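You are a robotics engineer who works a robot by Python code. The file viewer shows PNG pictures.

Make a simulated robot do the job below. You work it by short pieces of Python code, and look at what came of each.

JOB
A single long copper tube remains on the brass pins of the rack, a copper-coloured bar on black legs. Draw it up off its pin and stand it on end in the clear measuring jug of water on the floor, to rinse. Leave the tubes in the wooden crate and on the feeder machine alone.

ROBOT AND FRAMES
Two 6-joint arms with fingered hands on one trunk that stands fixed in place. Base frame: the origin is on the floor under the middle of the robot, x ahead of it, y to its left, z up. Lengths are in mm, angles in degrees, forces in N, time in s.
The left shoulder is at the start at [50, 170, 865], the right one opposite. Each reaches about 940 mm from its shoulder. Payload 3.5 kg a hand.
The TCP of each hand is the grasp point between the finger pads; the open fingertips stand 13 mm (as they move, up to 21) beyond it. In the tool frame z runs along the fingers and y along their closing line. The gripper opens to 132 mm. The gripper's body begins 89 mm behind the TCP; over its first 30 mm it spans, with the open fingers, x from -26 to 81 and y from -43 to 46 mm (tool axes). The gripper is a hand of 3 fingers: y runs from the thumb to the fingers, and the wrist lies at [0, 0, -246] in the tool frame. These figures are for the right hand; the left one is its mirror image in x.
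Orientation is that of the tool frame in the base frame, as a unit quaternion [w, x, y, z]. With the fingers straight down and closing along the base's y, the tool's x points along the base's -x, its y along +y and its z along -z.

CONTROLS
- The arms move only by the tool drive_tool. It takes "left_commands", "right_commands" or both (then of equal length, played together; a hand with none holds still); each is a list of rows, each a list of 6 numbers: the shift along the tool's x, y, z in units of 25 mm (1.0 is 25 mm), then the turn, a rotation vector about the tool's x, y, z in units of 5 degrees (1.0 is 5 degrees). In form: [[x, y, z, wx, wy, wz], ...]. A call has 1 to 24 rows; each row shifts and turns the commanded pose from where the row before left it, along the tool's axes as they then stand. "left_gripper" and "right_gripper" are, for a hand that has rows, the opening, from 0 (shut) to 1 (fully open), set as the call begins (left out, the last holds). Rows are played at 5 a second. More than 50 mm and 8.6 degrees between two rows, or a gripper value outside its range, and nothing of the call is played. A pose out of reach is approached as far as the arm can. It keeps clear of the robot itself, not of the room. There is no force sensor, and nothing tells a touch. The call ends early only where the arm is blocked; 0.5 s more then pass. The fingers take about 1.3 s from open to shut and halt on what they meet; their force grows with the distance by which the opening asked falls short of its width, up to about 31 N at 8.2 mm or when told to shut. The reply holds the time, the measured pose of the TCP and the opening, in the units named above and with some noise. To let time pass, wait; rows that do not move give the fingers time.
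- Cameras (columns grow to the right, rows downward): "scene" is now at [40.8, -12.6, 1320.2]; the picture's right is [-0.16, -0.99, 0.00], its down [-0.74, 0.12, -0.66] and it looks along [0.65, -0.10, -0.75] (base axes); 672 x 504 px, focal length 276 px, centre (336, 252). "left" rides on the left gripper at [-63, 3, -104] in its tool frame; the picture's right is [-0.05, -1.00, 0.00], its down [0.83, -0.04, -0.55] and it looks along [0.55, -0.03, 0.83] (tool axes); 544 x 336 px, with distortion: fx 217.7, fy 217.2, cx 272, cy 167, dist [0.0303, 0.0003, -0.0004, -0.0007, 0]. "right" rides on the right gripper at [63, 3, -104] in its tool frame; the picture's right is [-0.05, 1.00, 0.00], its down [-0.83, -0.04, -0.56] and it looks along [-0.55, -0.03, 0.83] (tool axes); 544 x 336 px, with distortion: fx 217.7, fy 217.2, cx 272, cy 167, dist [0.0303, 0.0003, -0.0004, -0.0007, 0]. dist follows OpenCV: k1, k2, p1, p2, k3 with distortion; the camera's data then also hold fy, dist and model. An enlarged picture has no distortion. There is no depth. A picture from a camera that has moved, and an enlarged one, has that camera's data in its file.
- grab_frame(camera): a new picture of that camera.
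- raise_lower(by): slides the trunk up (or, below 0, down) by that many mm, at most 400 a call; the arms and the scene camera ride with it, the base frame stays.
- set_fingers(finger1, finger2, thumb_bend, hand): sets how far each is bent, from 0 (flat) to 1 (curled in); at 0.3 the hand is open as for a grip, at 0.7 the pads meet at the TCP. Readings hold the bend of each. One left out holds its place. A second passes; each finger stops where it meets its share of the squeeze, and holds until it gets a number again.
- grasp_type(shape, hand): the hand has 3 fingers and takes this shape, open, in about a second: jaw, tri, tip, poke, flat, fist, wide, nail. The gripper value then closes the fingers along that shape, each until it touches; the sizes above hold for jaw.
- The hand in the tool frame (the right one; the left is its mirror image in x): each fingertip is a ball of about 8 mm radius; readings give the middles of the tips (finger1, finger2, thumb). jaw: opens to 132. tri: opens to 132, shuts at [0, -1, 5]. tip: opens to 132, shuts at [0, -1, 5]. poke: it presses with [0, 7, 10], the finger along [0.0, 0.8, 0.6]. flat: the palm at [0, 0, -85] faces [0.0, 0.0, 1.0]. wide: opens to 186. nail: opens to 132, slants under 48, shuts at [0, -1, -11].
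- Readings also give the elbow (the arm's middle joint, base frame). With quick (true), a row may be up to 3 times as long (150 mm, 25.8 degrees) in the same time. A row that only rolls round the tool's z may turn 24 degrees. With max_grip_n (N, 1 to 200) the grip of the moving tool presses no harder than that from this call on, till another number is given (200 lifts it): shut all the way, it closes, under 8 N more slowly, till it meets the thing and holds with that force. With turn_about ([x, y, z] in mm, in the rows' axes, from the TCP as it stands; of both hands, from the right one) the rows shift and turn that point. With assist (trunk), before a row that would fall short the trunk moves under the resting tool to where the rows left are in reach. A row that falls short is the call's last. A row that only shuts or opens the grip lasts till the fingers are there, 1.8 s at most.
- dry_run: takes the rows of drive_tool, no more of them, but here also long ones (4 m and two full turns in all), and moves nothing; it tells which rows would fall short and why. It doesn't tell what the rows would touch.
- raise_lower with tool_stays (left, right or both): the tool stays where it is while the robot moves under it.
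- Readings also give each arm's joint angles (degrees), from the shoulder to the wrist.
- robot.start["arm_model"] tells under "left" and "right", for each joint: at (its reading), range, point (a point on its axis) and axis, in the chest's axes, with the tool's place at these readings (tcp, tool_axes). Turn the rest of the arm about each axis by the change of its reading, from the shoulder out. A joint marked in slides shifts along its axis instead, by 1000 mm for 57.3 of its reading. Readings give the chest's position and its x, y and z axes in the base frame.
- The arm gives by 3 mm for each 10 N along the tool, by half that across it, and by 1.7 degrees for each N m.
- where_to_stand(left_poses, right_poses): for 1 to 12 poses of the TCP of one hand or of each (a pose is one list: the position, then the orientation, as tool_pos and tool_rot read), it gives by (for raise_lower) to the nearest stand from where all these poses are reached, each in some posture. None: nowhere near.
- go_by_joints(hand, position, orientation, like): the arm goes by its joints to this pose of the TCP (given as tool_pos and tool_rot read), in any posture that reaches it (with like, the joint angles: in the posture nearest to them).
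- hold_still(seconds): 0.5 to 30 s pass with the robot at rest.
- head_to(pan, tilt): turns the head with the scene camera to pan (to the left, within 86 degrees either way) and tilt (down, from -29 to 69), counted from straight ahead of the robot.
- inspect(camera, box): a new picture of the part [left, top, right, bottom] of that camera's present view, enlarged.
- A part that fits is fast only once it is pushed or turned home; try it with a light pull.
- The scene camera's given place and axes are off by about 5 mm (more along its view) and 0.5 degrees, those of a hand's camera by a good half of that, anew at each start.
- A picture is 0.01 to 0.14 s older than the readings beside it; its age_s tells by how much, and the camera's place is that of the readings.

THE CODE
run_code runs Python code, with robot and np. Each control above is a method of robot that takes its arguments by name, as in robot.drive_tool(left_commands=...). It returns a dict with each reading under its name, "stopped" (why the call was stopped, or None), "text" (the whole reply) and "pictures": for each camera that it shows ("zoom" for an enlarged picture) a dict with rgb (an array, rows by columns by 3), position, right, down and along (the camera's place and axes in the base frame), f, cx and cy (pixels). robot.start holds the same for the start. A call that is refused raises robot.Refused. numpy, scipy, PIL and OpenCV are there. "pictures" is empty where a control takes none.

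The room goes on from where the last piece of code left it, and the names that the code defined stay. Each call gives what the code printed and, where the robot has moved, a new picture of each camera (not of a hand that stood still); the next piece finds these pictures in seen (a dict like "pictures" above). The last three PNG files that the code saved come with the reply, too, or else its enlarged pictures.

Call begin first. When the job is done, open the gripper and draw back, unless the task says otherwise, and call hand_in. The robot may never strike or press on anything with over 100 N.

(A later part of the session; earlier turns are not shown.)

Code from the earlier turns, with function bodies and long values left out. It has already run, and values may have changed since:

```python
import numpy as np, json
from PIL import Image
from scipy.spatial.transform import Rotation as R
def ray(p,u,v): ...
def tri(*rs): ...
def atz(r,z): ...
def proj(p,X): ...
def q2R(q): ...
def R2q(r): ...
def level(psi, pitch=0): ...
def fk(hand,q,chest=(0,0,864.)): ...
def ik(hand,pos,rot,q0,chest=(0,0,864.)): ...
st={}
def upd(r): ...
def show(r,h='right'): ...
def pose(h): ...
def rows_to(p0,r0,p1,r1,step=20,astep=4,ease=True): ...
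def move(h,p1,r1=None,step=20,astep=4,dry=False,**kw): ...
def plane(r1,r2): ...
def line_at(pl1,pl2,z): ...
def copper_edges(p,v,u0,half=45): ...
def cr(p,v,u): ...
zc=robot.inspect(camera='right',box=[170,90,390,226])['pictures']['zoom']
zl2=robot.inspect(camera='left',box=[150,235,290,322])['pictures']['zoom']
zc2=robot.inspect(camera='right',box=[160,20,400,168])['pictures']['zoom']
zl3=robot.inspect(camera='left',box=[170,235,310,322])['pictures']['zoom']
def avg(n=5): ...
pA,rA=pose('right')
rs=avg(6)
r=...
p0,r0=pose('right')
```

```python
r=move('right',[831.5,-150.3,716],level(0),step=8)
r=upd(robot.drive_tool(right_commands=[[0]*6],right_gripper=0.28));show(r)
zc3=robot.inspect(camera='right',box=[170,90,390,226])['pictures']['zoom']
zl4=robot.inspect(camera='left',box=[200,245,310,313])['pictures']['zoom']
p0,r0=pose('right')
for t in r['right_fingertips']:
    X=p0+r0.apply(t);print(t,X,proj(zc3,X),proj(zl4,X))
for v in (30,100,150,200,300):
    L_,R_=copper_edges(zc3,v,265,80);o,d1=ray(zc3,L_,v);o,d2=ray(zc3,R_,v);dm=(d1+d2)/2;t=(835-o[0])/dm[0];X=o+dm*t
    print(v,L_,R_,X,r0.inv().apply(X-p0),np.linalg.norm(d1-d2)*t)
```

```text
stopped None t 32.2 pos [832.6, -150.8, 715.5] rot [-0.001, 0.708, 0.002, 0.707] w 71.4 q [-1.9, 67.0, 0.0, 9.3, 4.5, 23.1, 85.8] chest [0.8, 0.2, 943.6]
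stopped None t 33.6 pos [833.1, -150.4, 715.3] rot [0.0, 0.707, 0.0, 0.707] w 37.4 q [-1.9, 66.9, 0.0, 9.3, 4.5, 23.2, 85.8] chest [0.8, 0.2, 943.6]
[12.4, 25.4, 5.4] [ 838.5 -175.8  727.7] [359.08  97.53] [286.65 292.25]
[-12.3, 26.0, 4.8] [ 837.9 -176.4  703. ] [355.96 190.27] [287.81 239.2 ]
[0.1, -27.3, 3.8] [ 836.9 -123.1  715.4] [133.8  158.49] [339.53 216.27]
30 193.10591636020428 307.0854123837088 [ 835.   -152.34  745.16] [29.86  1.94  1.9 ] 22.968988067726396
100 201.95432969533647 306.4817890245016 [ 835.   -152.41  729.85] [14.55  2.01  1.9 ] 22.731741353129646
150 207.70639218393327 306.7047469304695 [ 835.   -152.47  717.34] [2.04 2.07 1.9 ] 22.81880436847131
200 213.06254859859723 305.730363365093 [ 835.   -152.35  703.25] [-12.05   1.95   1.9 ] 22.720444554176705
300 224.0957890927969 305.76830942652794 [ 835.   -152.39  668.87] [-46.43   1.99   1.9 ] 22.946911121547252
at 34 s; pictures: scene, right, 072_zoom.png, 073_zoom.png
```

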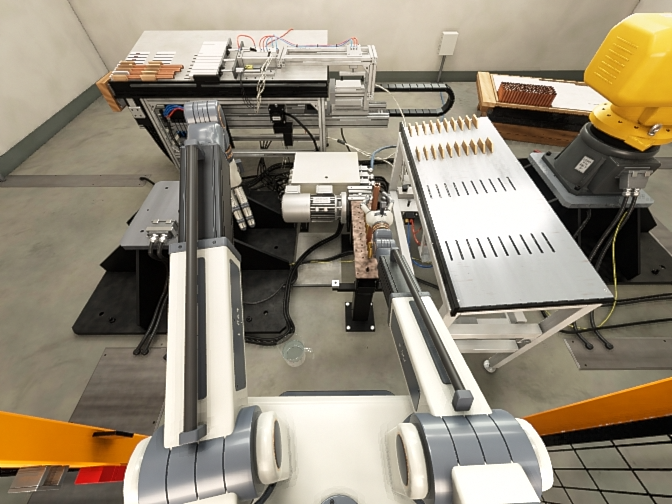

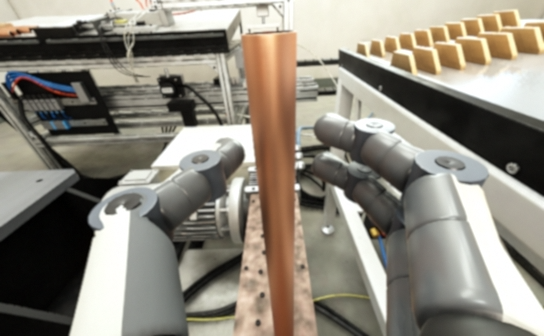

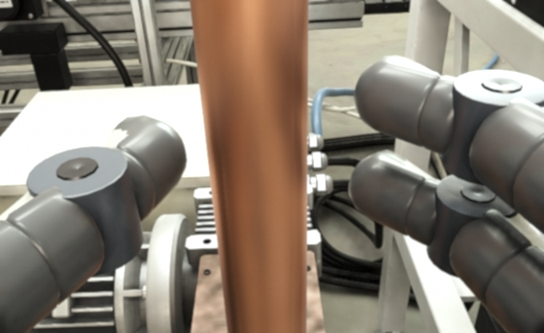

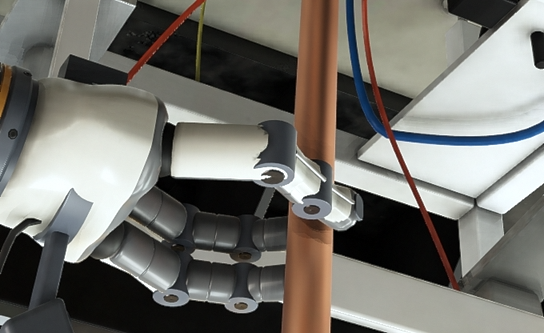

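```python
r=upd(robot.drive_tool(right_commands=[[0,-1.25/25,-2/25,0,0,0]]*2+[[0]*6]));show(r)
zc4=robot.inspect(camera='right',box=[170,90,390,226])['pictures']['zoom']
zl5=robot.inspect(camera='left',box=[200,245,310,313])['pictures']['zoom']
for v in (30,100,150,200,300): print(v,np.array(copper_edges(zc4,v,265,80)))
```

```text
stopped None t 34.8 pos [829.0, -147.8, 714.4] rot [-0.001, 0.707, 0.003, 0.707] w 37.7 q [-2.2, 66.7, 0.0, 9.1, 5.2, 23.4, 85.2] chest [0.8, 0.3, 943.6]
30 [208.73 317.49]
100 [216.65 315.44]
150 [221.75 314.89]
200 [226.16 314.67]
300 [235.63 313.43]
at 35 s; pictures: scene, right, 076_zoom.png, 077_zoom.png
```

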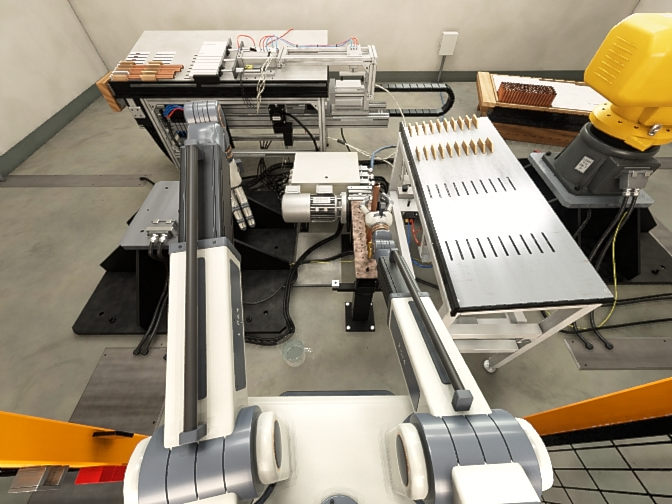

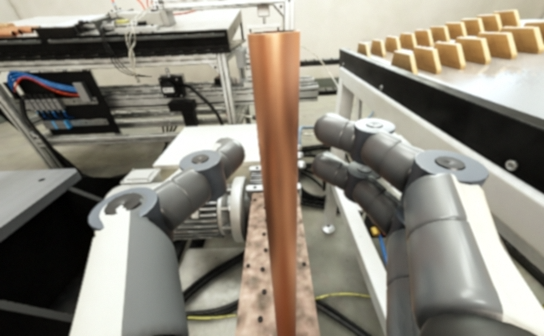

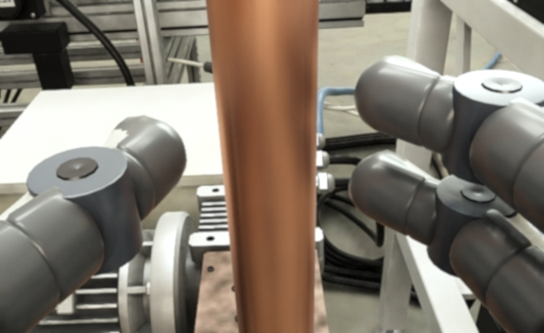

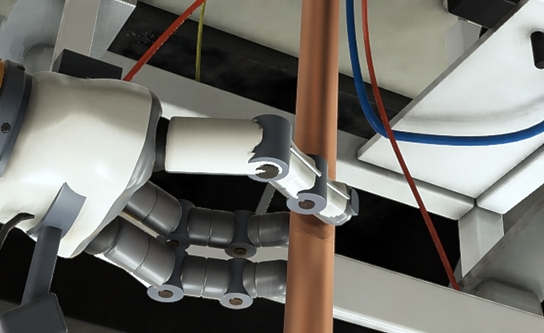

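```python
r=upd(robot.drive_tool(right_commands=[[0]*6]*8,right_gripper=0,max_grip_n=22));show(r);print(r['right_fingertips'],r['right_bend'])
zc5=robot.inspect(camera='right',box=[170,90,390,226])['pictures']['zoom']
zl6=robot.inspect(camera='left',box=[150,175,390,323])['pictures']['zoom']
for v in (30,100,200,300): print(v,np.array(copper_edges(zc5,v,265,80)))
for p,v,u in [(zl6,105,262),(zl6,200,259),(zl6,300,255)]: print(v,np.array(copper_edges(p,v,u)))
```

```text
stopped None t 37.6 pos [827.8, -150.4, 715.0] rot [-0.001, 0.707, 0.0, 0.707] w 13.5 q [-2.2, 66.7, 0.0, 9.1, 5.2, 23.5, 85.2] chest [0.7, 0.2, 943.6]
[[11.8, 7.7, 2.5], [-11.0, 9.0, 4.4], [-0.4, -10.4, 1.0]] [0.71, 0.7, 0.67]
30 [204.3  302.49]
100 [213.86 270.99]
200 [244.58 280.07]
300 [233.28 305.62]
105 [255.93 270.  ]
200 [252.52 274.31]
300 [253.97 276.51]
at 38 s; pictures: scene, right, 080_zoom.png, 081_zoom.png
```

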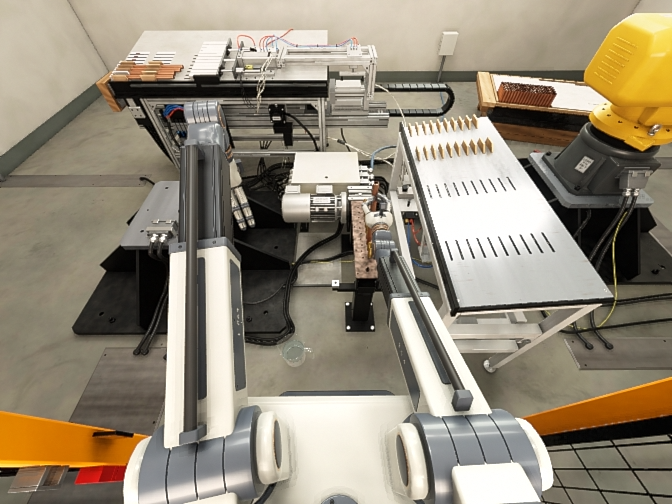

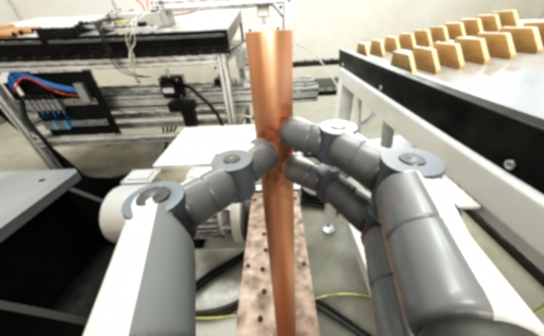

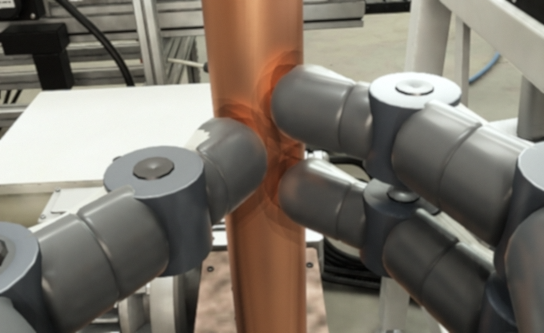

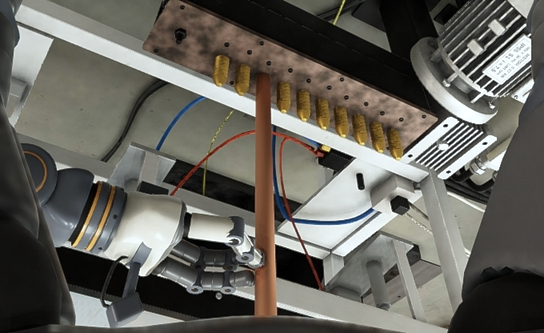

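```python
r=upd(robot.drive_tool(right_commands=[[0]*6]*6,right_gripper=0.30));show(r);print(r['right_fingertips'],r['right_bend'])
r=upd(robot.hold_still(seconds=1.5))
zc6=robot.inspect(camera='right',box=[170,90,390,226])['pictures']['zoom']
zl7=robot.inspect(camera='left',box=[150,175,390,323])['pictures']['zoom']
for v in (30,100,150,200,300): print(v,np.array(copper_edges(zc6,v,265,80)))
for p,v,u in [(zl7,105,262),(zl7,200,259),(zl7,300,255)]: print(v,np.array(copper_edges(p,v,u)))
```

```text
stopped None t 39.6 pos [827.9, -148.4, 715.0] rot [-0.001, 0.707, 0.002, 0.707] w 39.2 q [-2.2, 66.7, 0.0, 9.1, 5.2, 23.4, 85.2] chest [0.8, 0.2, 943.6]
[[11.8, 28.4, 5.5], [-12.1, 27.9, 5.2], [0.7, -28.6, 4.2]] [0.58, 0.58, 0.58]
30 [206.77 315.75]
100 [214.73 313.96]
150 [219.98 313.38]
200 [224.52 313.86]
300 [234.2  312.39]
105 [254.9  269.02]
200 [247.28 266.86]
300 [241.53 264.52]
at 41 s; pictures: scene, right, 085_zoom.png, 086_zoom.png
```

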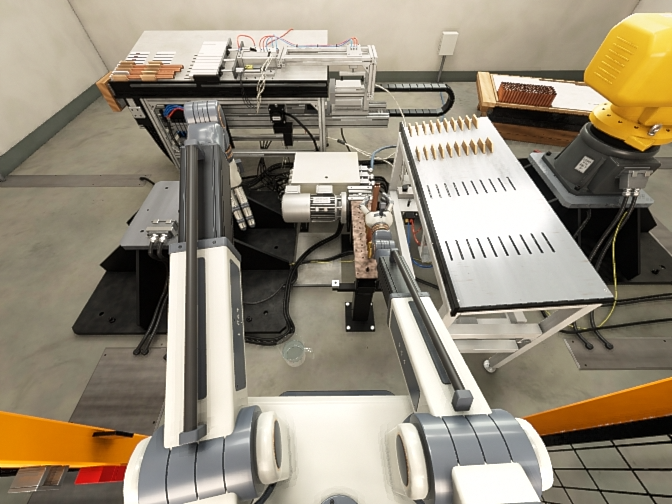

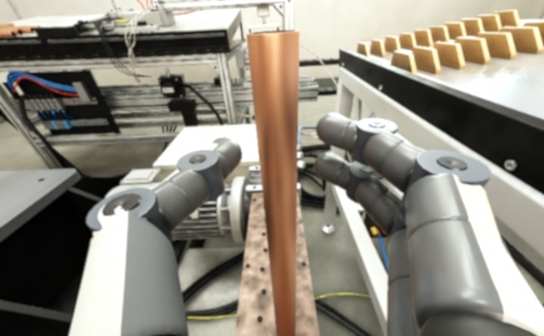

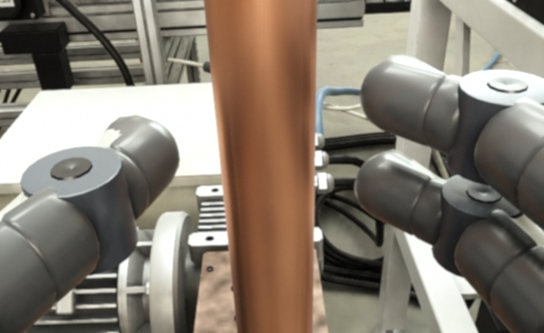

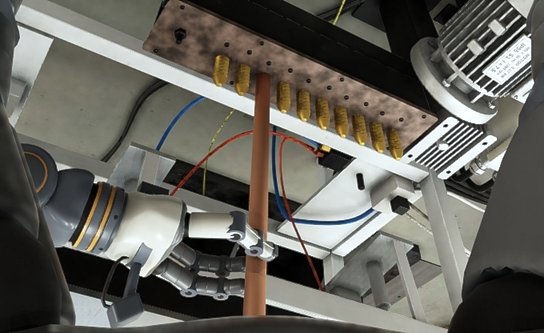

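```python
r=upd(robot.drive_tool(right_commands=[[0,0,3.5/25,0,0,0]]*2+[[0]*6]));show(r)
r=upd(robot.drive_tool(right_commands=[[0]*6]*12,right_gripper=0,max_grip_n=6));show(r);print(r['right_fingertips'],r['right_bend'])
def chk():
    zc=robot.inspect(camera='right',box=[170,90,390,226])['pictures']['zoom']
    zl=robot.inspect(camera='left',box=[150,175,390,323])['pictures']['zoom']
    for v in (30,300): print(v,np.array(copper_edges(zc,v,265,80)))
    for p,v,u in [(zl,105,262),(zl,200,259),(zl,300,255)]: print(v,np.array(copper_edges(p,v,u)))
    return zc,zl
zc7,zl8=chk()
```

```text
stopped None t 42.2 pos [834.8, -149.4, 714.9] rot [-0.001, 0.707, 0.001, 0.707] w 39.2 q [-2.2, 67.0, 0.0, 9.5, 5.2, 23.1, 85.1] chest [0.8, 0.2, 943.6]
stopped None t 45.8 pos [834.8, -149.3, 715.0] rot [0.0, 0.708, 0.002, 0.707] w 15.4 q [-2.2, 67.0, 0.0, 9.5, 5.2, 23.1, 85.2] chest [0.8, 0.2, 943.6]
[[12.4, 15.7, 4.1], [-12.3, 17.1, 4.6], [0.1, -16.4, 3.4]] [0.65, 0.65, 0.66]
30 [205.98 324.07]
300 [233.59 317.68]
105 [254.68 268.83]
200 [246.33 268.09]
300 [240.35 263.52]
at 46 s; pictures: scene, right, 090_zoom.png, 091_zoom.png
```

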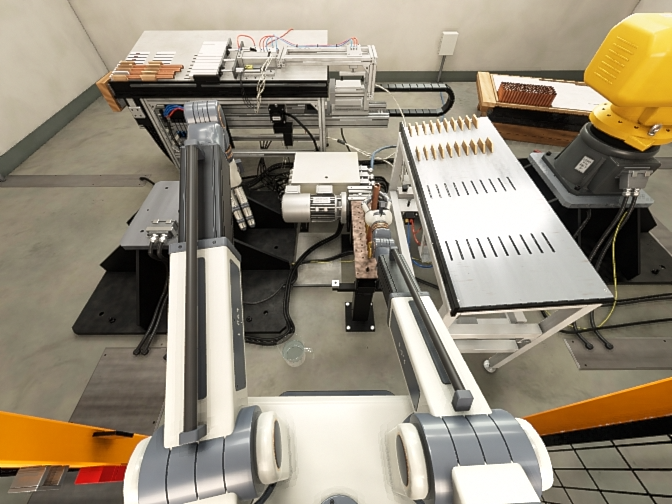

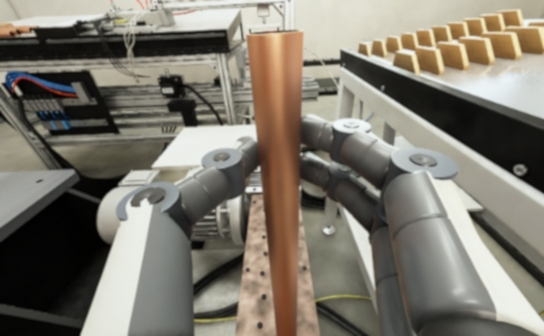

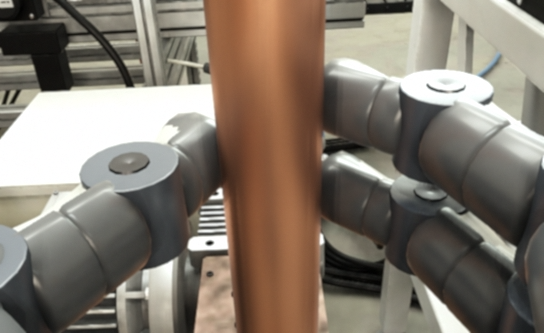

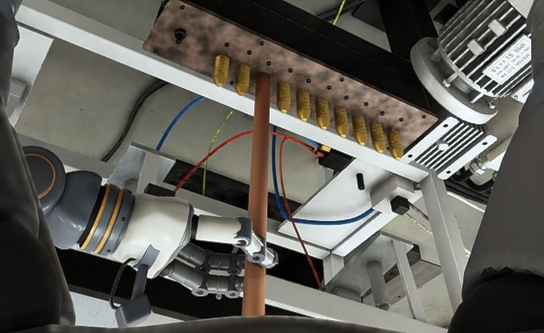

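```python
r=upd(robot.drive_tool(right_commands=[[0]*6]*8,right_gripper=0,max_grip_n=12));show(r);print(r['right_fingertips'],r['right_bend'])
zc8,zl9=chk()
r=upd(robot.hold_still(seconds=3));show(r);print(r['right_fingertips'],r['right_bend'])
zc8,zl9=chk()
```

```text
stopped None t 47.5 pos [834.8, -149.4, 715.0] rot [-0.001, 0.707, 0.001, 0.707] w 15.6 q [-2.2, 67.0, 0.0, 9.5, 5.3, 23.1, 85.1] chest [0.8, 0.2, 943.6]
[[12.2, 15.0, 5.0], [-12.3, 17.1, 4.6], [0.3, -17.1, 3.0]] [0.66, 0.65, 0.65]
30 [207.8  327.41]
300 [234.48 319.38]
105 [254.57 268.72]
200 [246.23 267.29]
300 [239.26 262.22]
stopped None t 50.5 pos [834.8, -149.3, 715.0] rot [0.0, 0.707, 0.002, 0.707] w 14.5 q [-2.2, 67.0, 0.0, 9.5, 5.2, 23.1, 85.2] chest [0.8, 0.2, 943.6]
[[12.2, 15.0, 5.0], [-12.2, 15.3, 5.1], [-0.4, -15.5, 4.0]] [0.66, 0.66, 0.66]
30 [205.82 325.  ]
300 [233.41 318.12]
105 [254.55 268.74]
200 [245.96 267.46]
300 [239.38 262.72]
at 51 s; pictures: scene, 095_zoom.png, 097_zoom.png, 098_zoom.png
```

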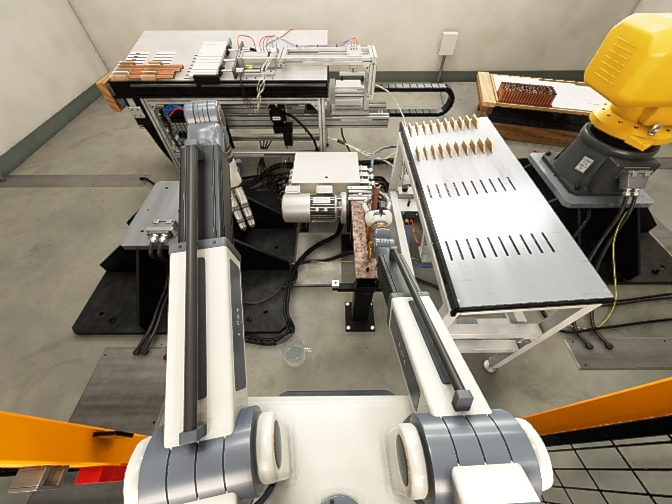

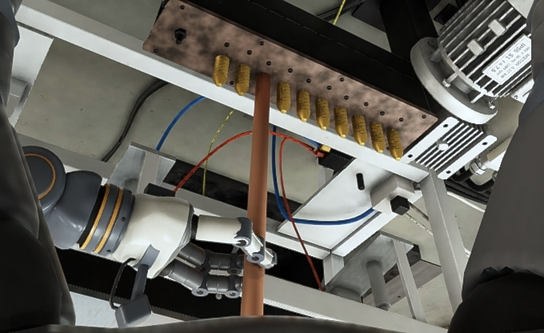

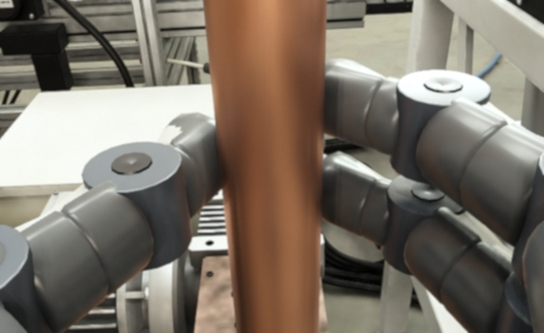

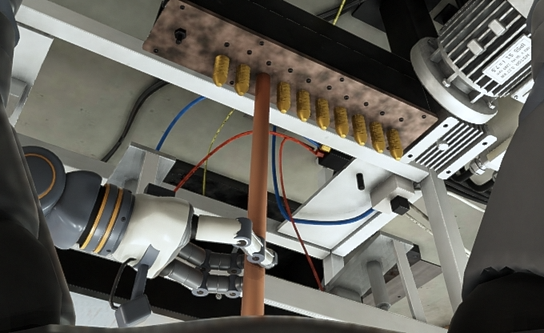

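```python
r=upd(robot.drive_tool(right_commands=[[0]*6]*8,right_gripper=0.24));show(r)
r=upd(robot.drive_tool(right_commands=[[0,0,-2.5/25,0,0,0],[0]*6]));show(r)
r=upd(robot.hold_still(seconds=1.5))
r=upd(robot.drive_tool(right_commands=[[0]*6]*12,right_gripper=0,max_grip_n=6));show(r);print(r['right_fingertips'],r['right_bend'])
zc7,zl8=chk()
r=upd(robot.drive_tool(right_commands=[[0]*6]*8,right_gripper=0,max_grip_n=12));show(r);print(r['right_fingertips'],r['right_bend'])
r=upd(robot.hold_still(seconds=2));show(r);print(r['right_fingertips'],r['right_bend'])
zc8,zl9=chk()
```

```text
stopped None t 53.1 pos [834.8, -149.3, 714.9] rot [0.0, 0.707, 0.001, 0.707] w 30.4 q [-2.2, 67.0, 0.0, 9.5, 5.2, 23.1, 85.1] chest [0.8, 0.2, 943.6]
stopped None t 53.6 pos [833.9, -149.8, 716.2] rot [-0.001, 0.707, 0.001, 0.707] w 30.4 q [-2.1, 66.9, 0.0, 9.4, 5.0, 23.2, 85.3] chest [0.8, 0.2, 943.6]
stopped None t 58.1 pos [834.1, -149.6, 716.1] rot [-0.001, 0.707, 0.002, 0.707] w 15.5 q [-2.1, 66.9, 0.0, 9.4, 5.0, 23.2, 85.4] chest [0.8, 0.2, 943.6]
[[11.9, 15.9, 4.8], [-12.2, 16.0, 6.4], [0.0, -16.8, 3.9]] [0.65, 0.65, 0.66]
30 [207.36 323.03]
300 [233.56 316.31]
105 [254.6  268.72]
200 [246.04 265.97]
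300 [239.53 262.75]
stopped None t 59.8 pos [834.1, -149.6, 716.1] rot [0.0, 0.707, 0.002, 0.707] w 15.6 q [-2.1, 66.9, 0.0, 9.4, 5.0, 23.2, 85.3] chest [0.8, 0.2, 943.6]
[[11.9, 15.9, 4.8], [-12.2, 16.0, 6.4], [0.3, -16.4, 3.6]] [0.65, 0.65, 0.65]
stopped None t 61.8 pos [834.1, -149.6, 716.1] rot [-0.002, 0.707, 0.003, 0.707] w 14.4 q [-2.1, 66.9, 0.0, 9.4, 5.0, 23.2, 85.3] chest [0.8, 0.2, 943.6]
[[11.9, 15.9, 4.8], [-10.9, 15.6, 5.5], [0.3, -16.4, 3.6]] [0.65, 0.65, 0.66]
30 [207.08 323.56]
300 [233.58 316.49]
105 [254.58 268.76]
200 [246.24 267.14]
300 [239.24 262.18]
at 62 s; pictures: scene, right, 105_zoom.png, 108_zoom.png, 109_zoom.png
```

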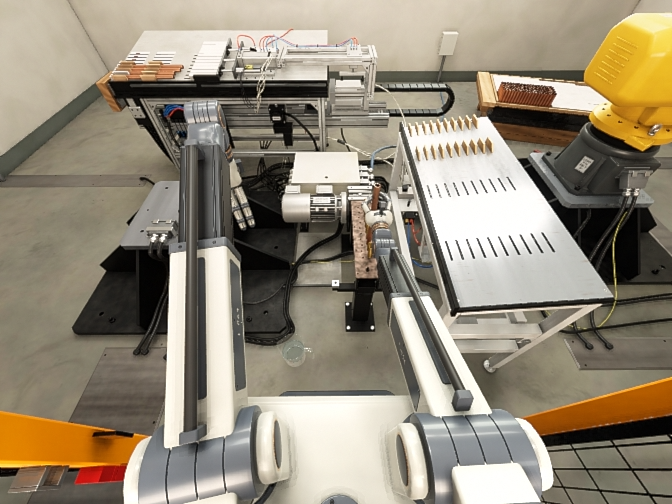

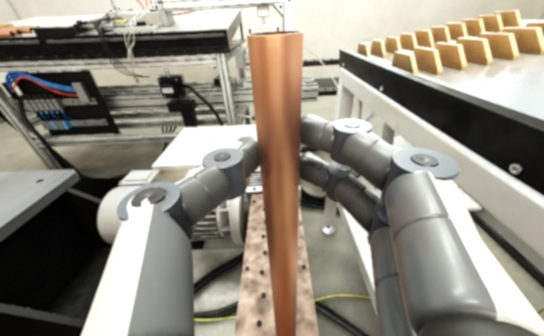

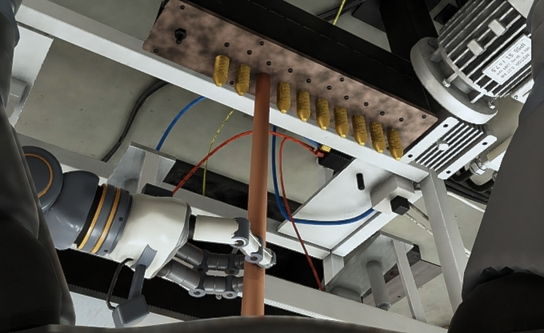

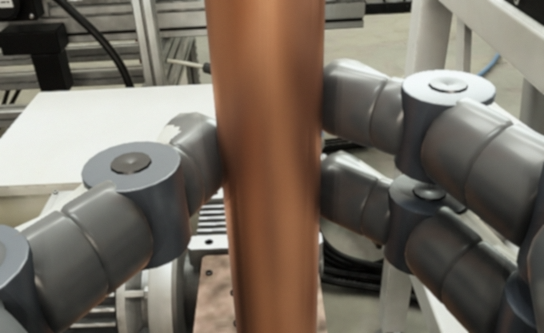

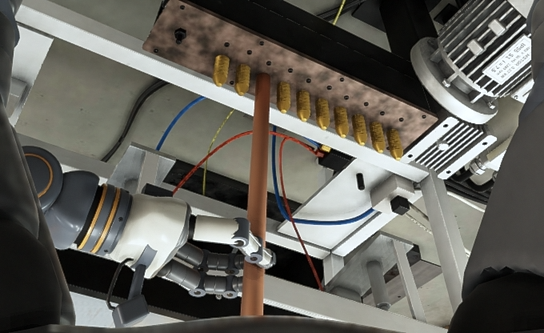

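```python
top0=robot.inspect(camera='right',box=[220,10,330,78])['pictures']['zoom']
r=upd(robot.drive_tool(right_commands=[[x/25,0,0,0,0,0] for x in (1,2,3,3,3,3,3,3,2,1)]));show(r);print(r['right_fingertips'],r['right_bend'])
r=upd(robot.hold_still(seconds=2));show(r)
top1=robot.inspect(camera='right',box=[220,10,330,78])['pictures']['zoom']
zc9,zl10=chk()
Image.fromarray(np.hstack([top0['rgb'],top1['rgb']])).save('tops.png')
Image.fromarray(zc9['rgb']).save('zc.png');Image.fromarray(zl10['rgb']).save('zl.png')
```

```text
stopped None t 64.0 pos [836.1, -147.4, 736.2] rot [0.0, 0.708, 0.001, 0.706] w 7.2 q [-2.2, 69.1, 0.0, 9.0, 5.7, 21.0, 84.6] chest [1.9, 0.3, 943.4]
[[11.5, 8.5, 4.2], [-11.6, 9.3, 5.3], [0.3, -9.1, 2.5]] [0.7, 0.7, 0.68]
stopped None t 66.0 pos [836.1, -147.4, 736.3] rot [-0.001, 0.708, 0.002, 0.706] w 7.1 q [-2.2, 69.1, 0.0, 9.0, 5.7, 21.0, 84.6] chest [1.9, 0.3, 943.4]
30 [211.83 368.57]
300 [236.43 330.92]
105 [254.5  268.67]
200 [240.69 263.46]
300 [230.16 256.59]
at 66 s; pictures: scene, right, tops.png, zc.png, zl.png
```

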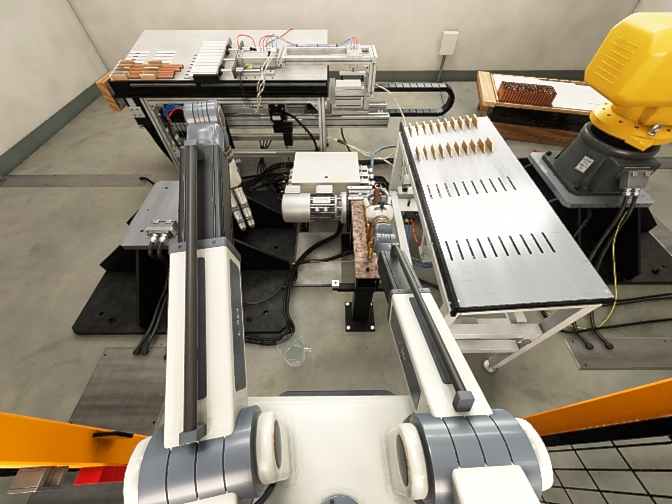

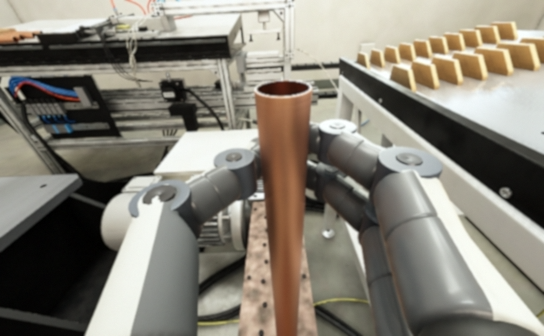

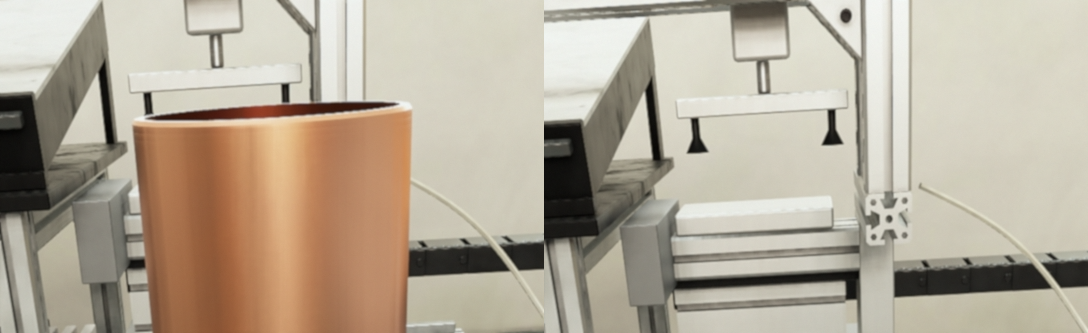

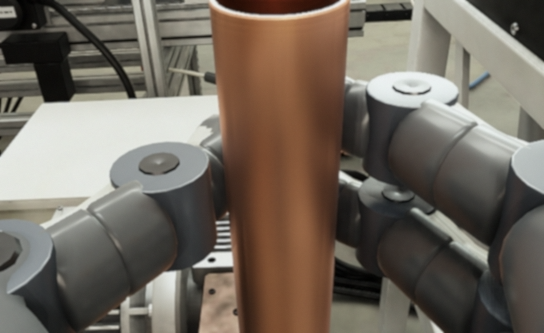

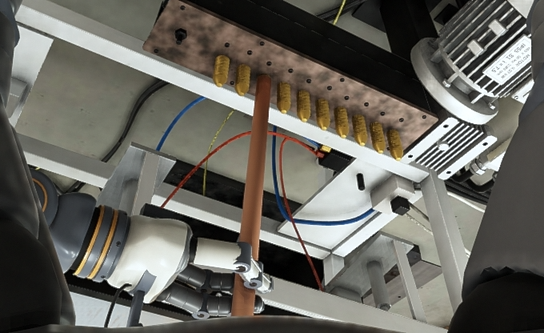

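```python
print(r['chest axes'])
r=upd(robot.drive_tool(right_commands=[[0]*6]*10,right_gripper=0.5));show(r);print(r['chest axes'])
r=upd(robot.hold_still(seconds=2));show(r)
zc10,zl11=chk()
r=move('right',[740,-149.5,745],level(0),step=12)
```

```text
[[1.0, 0.0, -0.0023], [0.0, 1.0, -0.0002], [0.0023, 0.0002, 1.0]]
stopped None t 69.2 pos [832.7, -149.1, 737.2] rot [0.0, 0.707, 0.001, 0.707] w 65.8 q [-2.2, 69.1, 0.0, 8.8, 5.5, 21.0, 84.8] chest [1.0, -0.5, 943.7]
[[1.0, 0.0, -0.0011], [0.0, 1.0, -0.0002], [0.0011, 0.0002, 1.0]]
stopped None t 71.2 pos [832.7, -149.1, 737.2] rot [-0.001, 0.707, 0.002, 0.707] w 65.8 q [-2.2, 69.1, 0.0, 8.8, 5.5, 21.0, 84.8] chest [1.0, -0.5, 943.7]
30 [203.6  317.87]
300 [231.65 313.11]
105 [255.41 269.49]
200 [247.21 269.47]
300 [244.37 265.14]
stopped None t 73.5 pos [740.4, -149.1, 747.8] rot [0.0, 0.708, -0.005, 0.706] w 65.8 q [-3.0, 66.2, 0.0, 3.7, 8.2, 23.9, 83.0] chest [0.9, -0.5, 943.7]
at 74 s; pictures: scene, right, 120_zoom.png, 121_zoom.png
```

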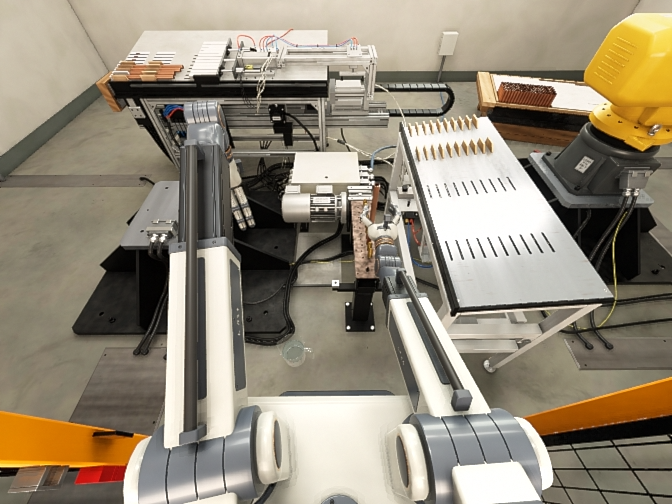

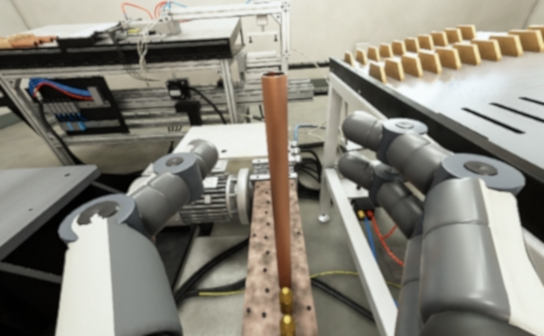

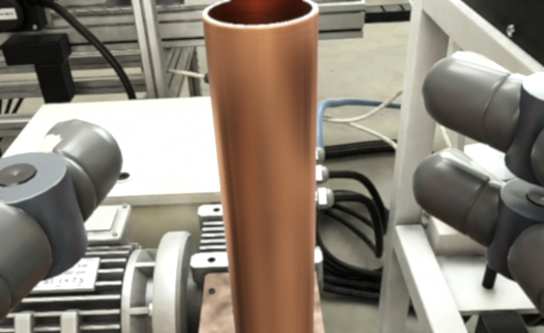

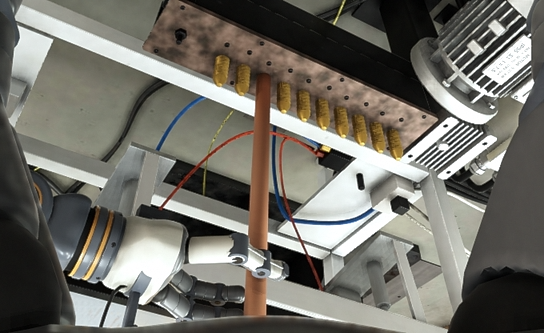

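```python
r=upd(robot.raise_lower(by=130));show(r)
ch=r['chest position'];q0=np.array(r['right_joint angles'])
for pit in (60,63,65):
    print(pit,ik('right',np.array([835,-149.5,735.]),level(1.5,pit),[0,90,0,13,0,-60,90],(0.8,0,960)))
q1,cst=ik('right',np.array([820,-150,880.]),level(1.5,62),[0,90,0,13,0,-60,90],ch);print(q1,cst)
for s_ in np.linspace(0,1,9):
    t,rr,pts=fk('right',q0+(q1-q0)*s_,ch);print(t,t+rr.apply([-20,50,13]),t+rr.apply([0,-50,13]))
```

```text
stopped None t 75.6 pos [741.5, -147.9, 876.7] rot [0.001, 0.708, -0.005, 0.706] w 65.8 q [-3.0, 66.0, 0.0, 3.8, 8.2, 24.2, 82.9] chest [0.8, 0.9, 1075.1]
60 (array([ -1.49,  88.87,   0.  ,  13.89,   0.  , -58.93,  89.99]), np.float64(1.4269772317534947e-20))
63 (array([ -1.49,  89.41,   0.  ,  14.53,   0.  , -62.47,  89.99]), np.float64(2.546706072932107e-20))
65 (array([ -1.49,  89.73,   0.  ,  14.97,   0.  , -64.8 ,  89.99]), np.float64(6.90274555233578e-26))
[ -1.41  91.84   0.    13.47   0.05 -63.9   89.9 ] 1.0358377753859241e-20
[ 740.16 -147.31  878.71] [ 752.87 -197.25  858.38] [753.46 -97.39 879.06]
[ 768.12 -140.96  863.75] [ 779.29 -190.55  841.73] [780.05 -90.71 862.51]
[ 790.9  -136.4   852.02] [ 800.03 -185.8   828.67] [801.54 -85.92 849.21]
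[ 808.45 -133.85  844.09] [ 815.08 -183.22  819.84] [817.87 -83.24 839.76]
[ 820.77 -133.4   840.54] [ 824.51 -182.86  815.88] [829.06 -82.74 834.72]
[ 827.92 -135.    841.91] [ 828.45 -184.66  817.35] [835.19 -84.38 834.63]
[ 830.04 -138.51  848.68] [ 827.11 -188.4   824.78] [836.38 -87.99 839.97]
[ 827.32 -143.64  861.27] [ 820.77 -193.76  838.59] [832.84 -93.27 851.16]
[ 820. -150.  880.] [ 809.76 -200.29  859.13] [824.79 -99.86 868.52]
at 76 s; pictures: scene, right, left
```

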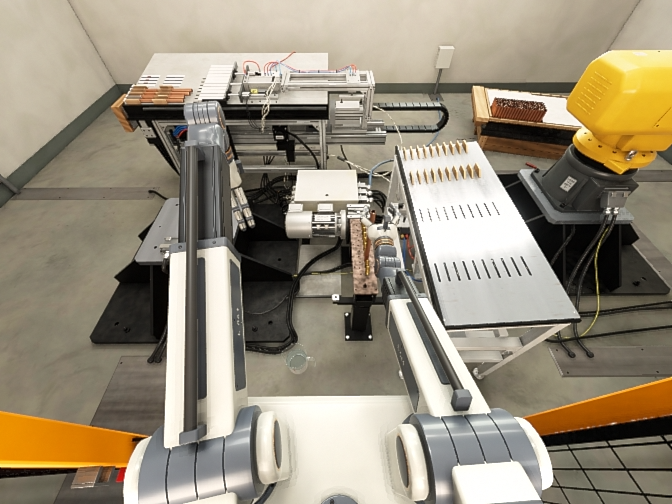

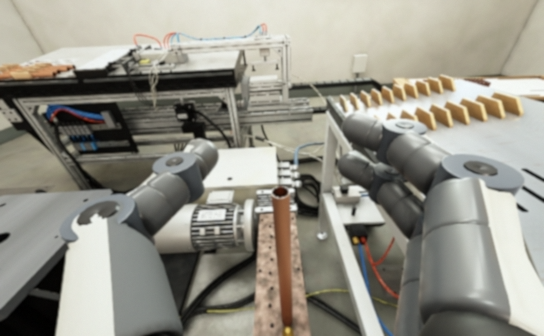

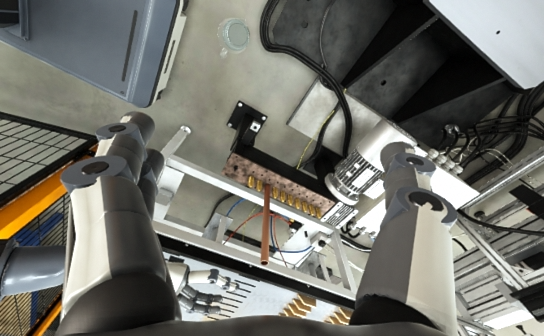

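```python
r=upd(robot.raise_lower(by=40))
G=level(1.5,63)
r=upd(robot.go_by_joints(hand='right',position=[825,-150,915],orientation=R2q(G),like=[-1.4,91,0,13.8,0,-64,90]));show(r)
RA=robot.grab_frame(camera='right')['pictures']['right']
r=upd(robot.raise_lower(by=-100));show(r)
```

```text
stopped None t 79.1 pos [824.7, -151.1, 915.0] rot [-0.002, 0.972, 0.012, 0.233] w 65.8 q [-1.4, 91.8, 0.0, 13.9, 0.1, -64.8, 89.9] chest [1.6, 0.8, 1114.4]
stopped None t 80.9 pos [824.7, -150.4, 816.3] rot [-0.003, 0.972, 0.013, 0.235] w 65.8 q [-1.4, 91.9, 0.0, 13.9, 0.1, -64.8, 89.9] chest [1.9, -0.5, 1014.1]
at 81 s; pictures: scene, right, left
```

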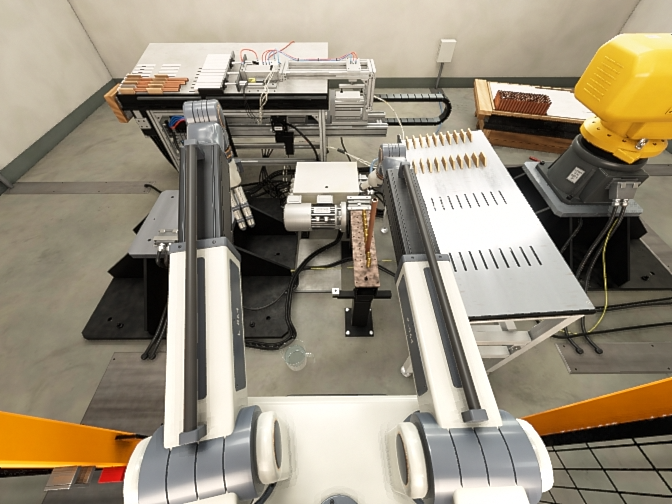

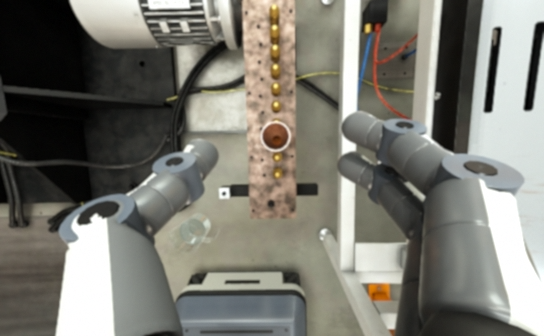

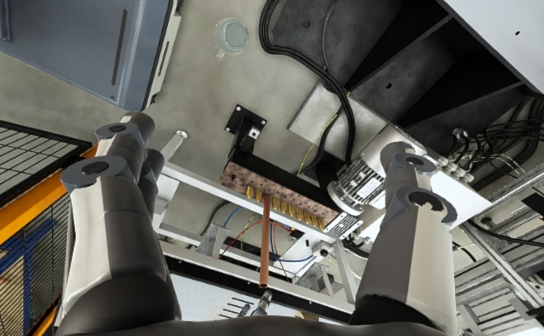

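```python
zt=robot.inspect(camera='right',box=[230,108,322,165])['pictures']['zoom']
zl12=robot.inspect(camera='left',box=[200,245,330,325])['pictures']['zoom']
print({k:v for k,v in zt.items() if k!='rgb'})
p0,r0=pose('right');print(r0.inv().apply(zt['position']-p0))
```

```text
{'position': array([ 833.2, -153.4,  937.5]), 'right': array([-0.02, -1.  , -0.02]), 'down': array([-0.99,  0.02,  0.12]), 'along': array([-0.12,  0.03, -0.99]), 'f': 1271.8, 'cx': 248.5, 'cy': 344.5, 'age_s': 0.042}
[  62.86    3.26 -103.97]
at 81 s; pictures: 131_zoom.png, 132_zoom.png
```

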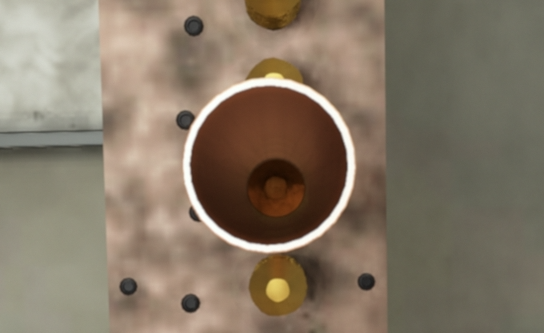

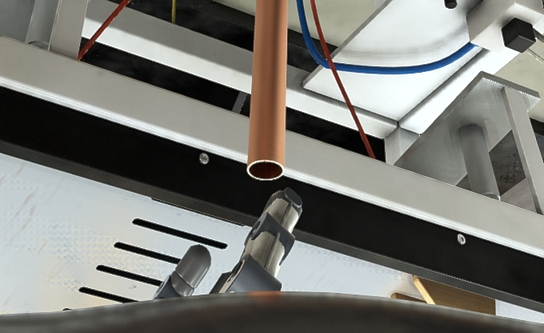

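```python
print('top',tri(ray(zt,269.5,164.5),ray(zl12,265.5,170)))
for z in (765,770,775):
    X=atz(ray(zt,269.5,164.5),z);print(z,X,np.linalg.norm(atz(ray(zt,184,164.5),z)-atz(ray(zt,355,164.5),z)))
print('pin tip',atz(ray(zt,275.5,188),488),'pin dia',np.linalg.norm(atz(ray(zt,249,285),470)-atz(ray(zt,307,285),470)))
r=robot.hold_still(seconds=.5)
for t in r['right_fingertips']:
    X=p0+r0.apply(t);print(t,X,proj(seen['right'],X))
zf=robot.inspect(camera='right',box=[160,90,400,238])['pictures']['zoom']
for t in r['right_fingertips']:
    X=p0+r0.apply(t);print(proj(zf,X))
```

```text
top (array([ 838.05, -151.56,  763.45]), [1.1803173118446166, 1.1803173118448023])
765 [ 836.97 -152.12  765.  ] 22.963732523960825
770 [ 836.86 -152.16  770.  ] 22.298117088483664
775 [ 836.75 -152.2   775.  ] 21.63250165300656
pin tip [ 834.82 -152.03  488.  ] pin dia 21.33965838663704
[11.6, 41.1, 5.1] [ 838.44 -191.15  817.07] [347.12 129.74]
[-12.1, 41.0, 5.2] [ 817.41 -191.61  806.16] [341.32 166.05]
[-0.3, -41.7, 3.8] [ 825.06 -108.68  812.77] [199.95 156.68]
[425.01  90.47]
[411.87 172.72]
[ 91.98 151.28]
at 81 s; pictures: scene, 134_zoom.png
```

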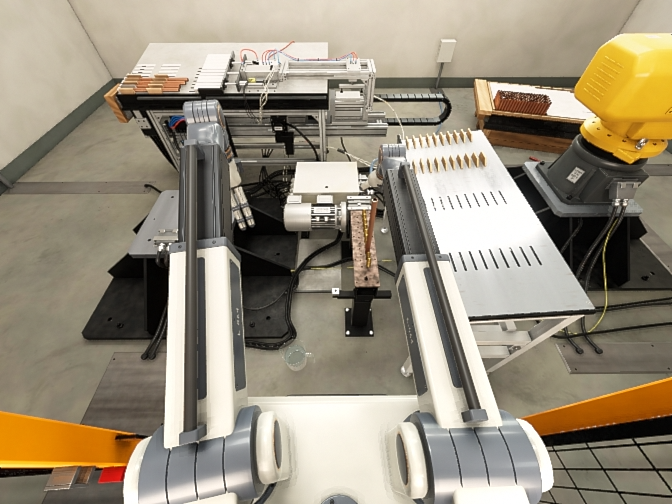

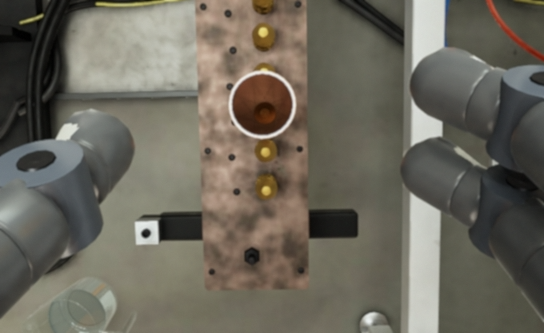

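```python
r=move('right',[833,-147.8,800],G,step=6)
r=move('right',[833,-147.8,727],G,step=8)
r=upd(robot.drive_tool(right_commands=[[0]*6]*5,right_gripper=0.30));show(r);print(r['right_fingertips'])
zg=robot.inspect(camera='right',box=[190,90,370,201])['pictures']['zoom']
zl13=robot.inspect(camera='left',box=[200,235,330,315])['pictures']['zoom']
```

```text
stopped None t 83.1 pos [833.0, -146.9, 798.8] rot [-0.004, 0.972, 0.013, 0.234] w 65.8 q [-1.7, 90.5, 0.0, 14.3, 0.0, -63.3, 90.1] chest [1.9, -0.4, 1014.1]
stopped None t 85.6 pos [833.7, -148.0, 727.1] rot [-0.003, 0.973, 0.012, 0.23] w 65.8 q [-1.6, 84.4, 0.0, 14.6, 0.0, -57.8, 90.0] chest [1.9, -0.5, 1014.1]
stopped None t 87.5 pos [833.7, -148.0, 727.2] rot [-0.003, 0.973, 0.012, 0.23] w 39.8 q [-1.6, 84.4, 0.0, 14.6, 0.0, -57.8, 90.0] chest [1.9, -0.4, 1014.1]
[[12.4, 28.2, 5.9], [-11.7, 27.3, 5.3], [0.4, -28.9, 3.7]]
at 88 s; pictures: scene, right, 139_zoom.png, 140_zoom.png
```

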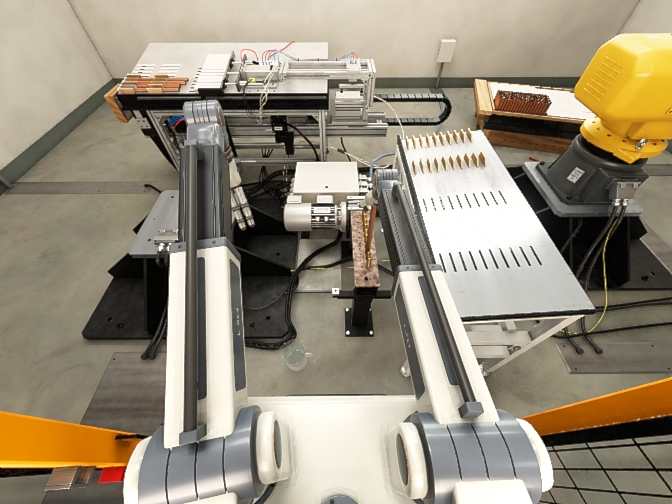

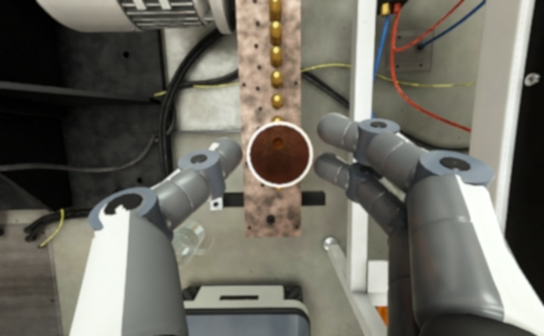

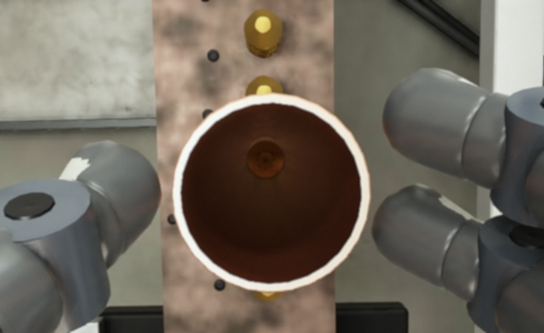

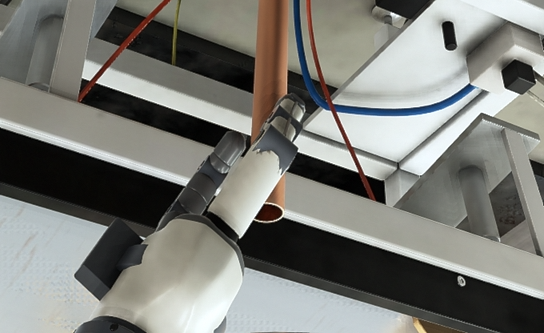

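```python
r=upd(robot.drive_tool(right_commands=[[0]*6]*12,right_gripper=0,max_grip_n=6));show(r);print(r['right_fingertips'],r['right_bend'])
zg1=robot.inspect(camera='right',box=[190,90,370,201])['pictures']['zoom']
r=upd(robot.drive_tool(right_commands=[[0]*6]*8,right_gripper=0,max_grip_n=14));show(r);print(r['right_fingertips'],r['right_bend'])
zg2=robot.inspect(camera='right',box=[190,90,370,201])['pictures']['zoom']
zl14=robot.inspect(camera='left',box=[160,175,380,311])['pictures']['zoom']
```

```text
stopped None t 90.9 pos [833.7, -148.0, 726.9] rot [-0.003, 0.973, 0.012, 0.23] w 15.3 q [-1.6, 84.4, 0.0, 14.6, 0.0, -57.8, 90.0] chest [2.0, -0.5, 1014.1]
[[12.0, 19.2, 5.2], [-12.1, 15.8, 4.2], [0.2, -13.7, 4.3]] [0.64, 0.65, 0.67]
stopped None t 92.6 pos [833.7, -148.0, 726.8] rot [-0.003, 0.973, 0.012, 0.23] w 14.6 q [-1.6, 84.4, 0.0, 14.6, 0.0, -57.8, 90.0] chest [2.0, -0.5, 1014.1]
[[11.6, 18.0, 5.0], [-11.9, 14.9, 4.7], [-0.1, -13.8, 4.2]] [0.64, 0.66, 0.67]
at 93 s; pictures: scene, right, 143_zoom.png, 145_zoom.png, 146_zoom.png
```

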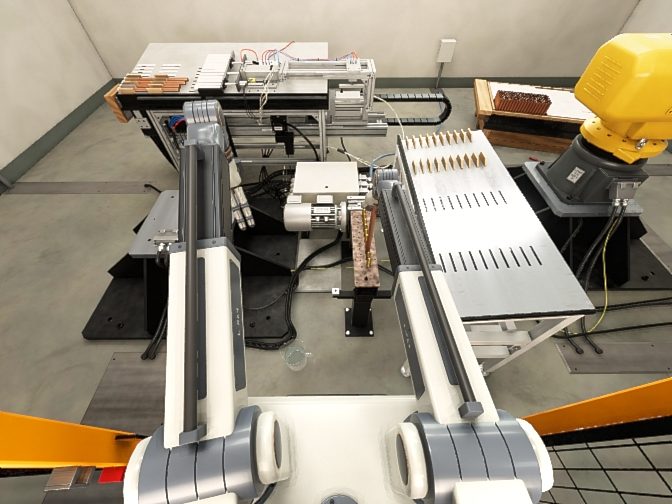

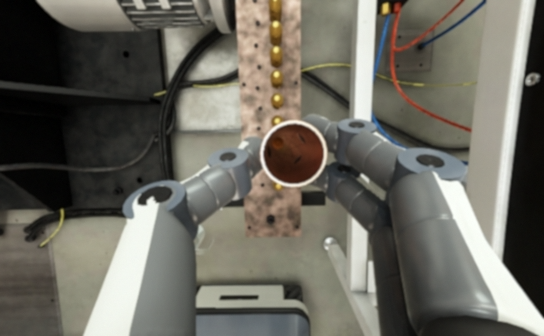

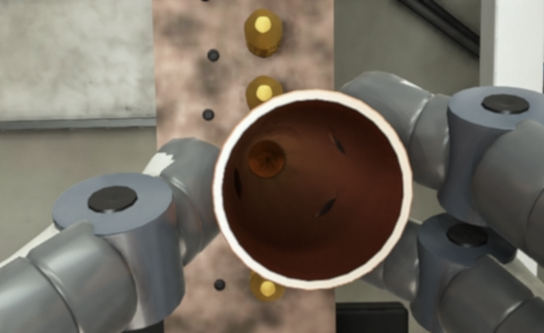

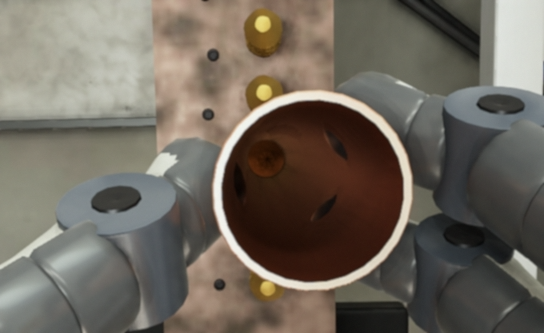

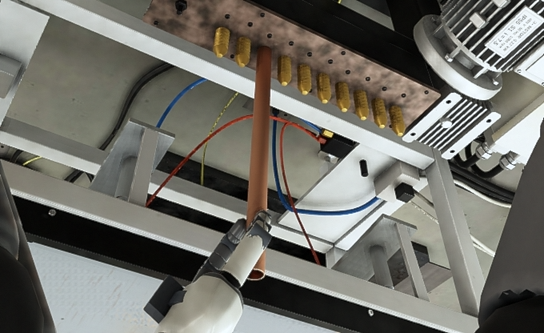

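```python
def rel(h,dw,n,rot=None,**kw):
    p0,r0=pose(h)
    return move(h,p0+np.array(dw,float),r0 if rot is None else rot*r0,step=np.linalg.norm(dw)/n+1e-6,**kw)
r=rel('right',[0,0,20],8);print(r['right_fingertips'],r['chest axes'])
zg3=robot.inspect(camera='right',box=[190,90,370,201])['pictures']['zoom']
zl15=robot.inspect(camera='left',box=[160,175,380,311])['pictures']['zoom']
```

```text
stopped None t 95.0 pos [832.5, -148.4, 746.1] rot [-0.003, 0.973, 0.012, 0.23] w 14.5 q [-1.5, 86.1, 0.0, 14.5, 0.0, -59.6, 90.0] chest [2.1, -0.5, 1014.1]
[[11.6, 18.0, 5.0], [-11.9, 14.9, 4.7], [-0.1, -13.8, 4.2]] [[1.0, 0.0, -0.0014], [0.0, 1.0, -0.0001], [0.0014, 0.0001, 1.0]]
at 95 s; pictures: scene, right, 149_zoom.png, 150_zoom.png
```

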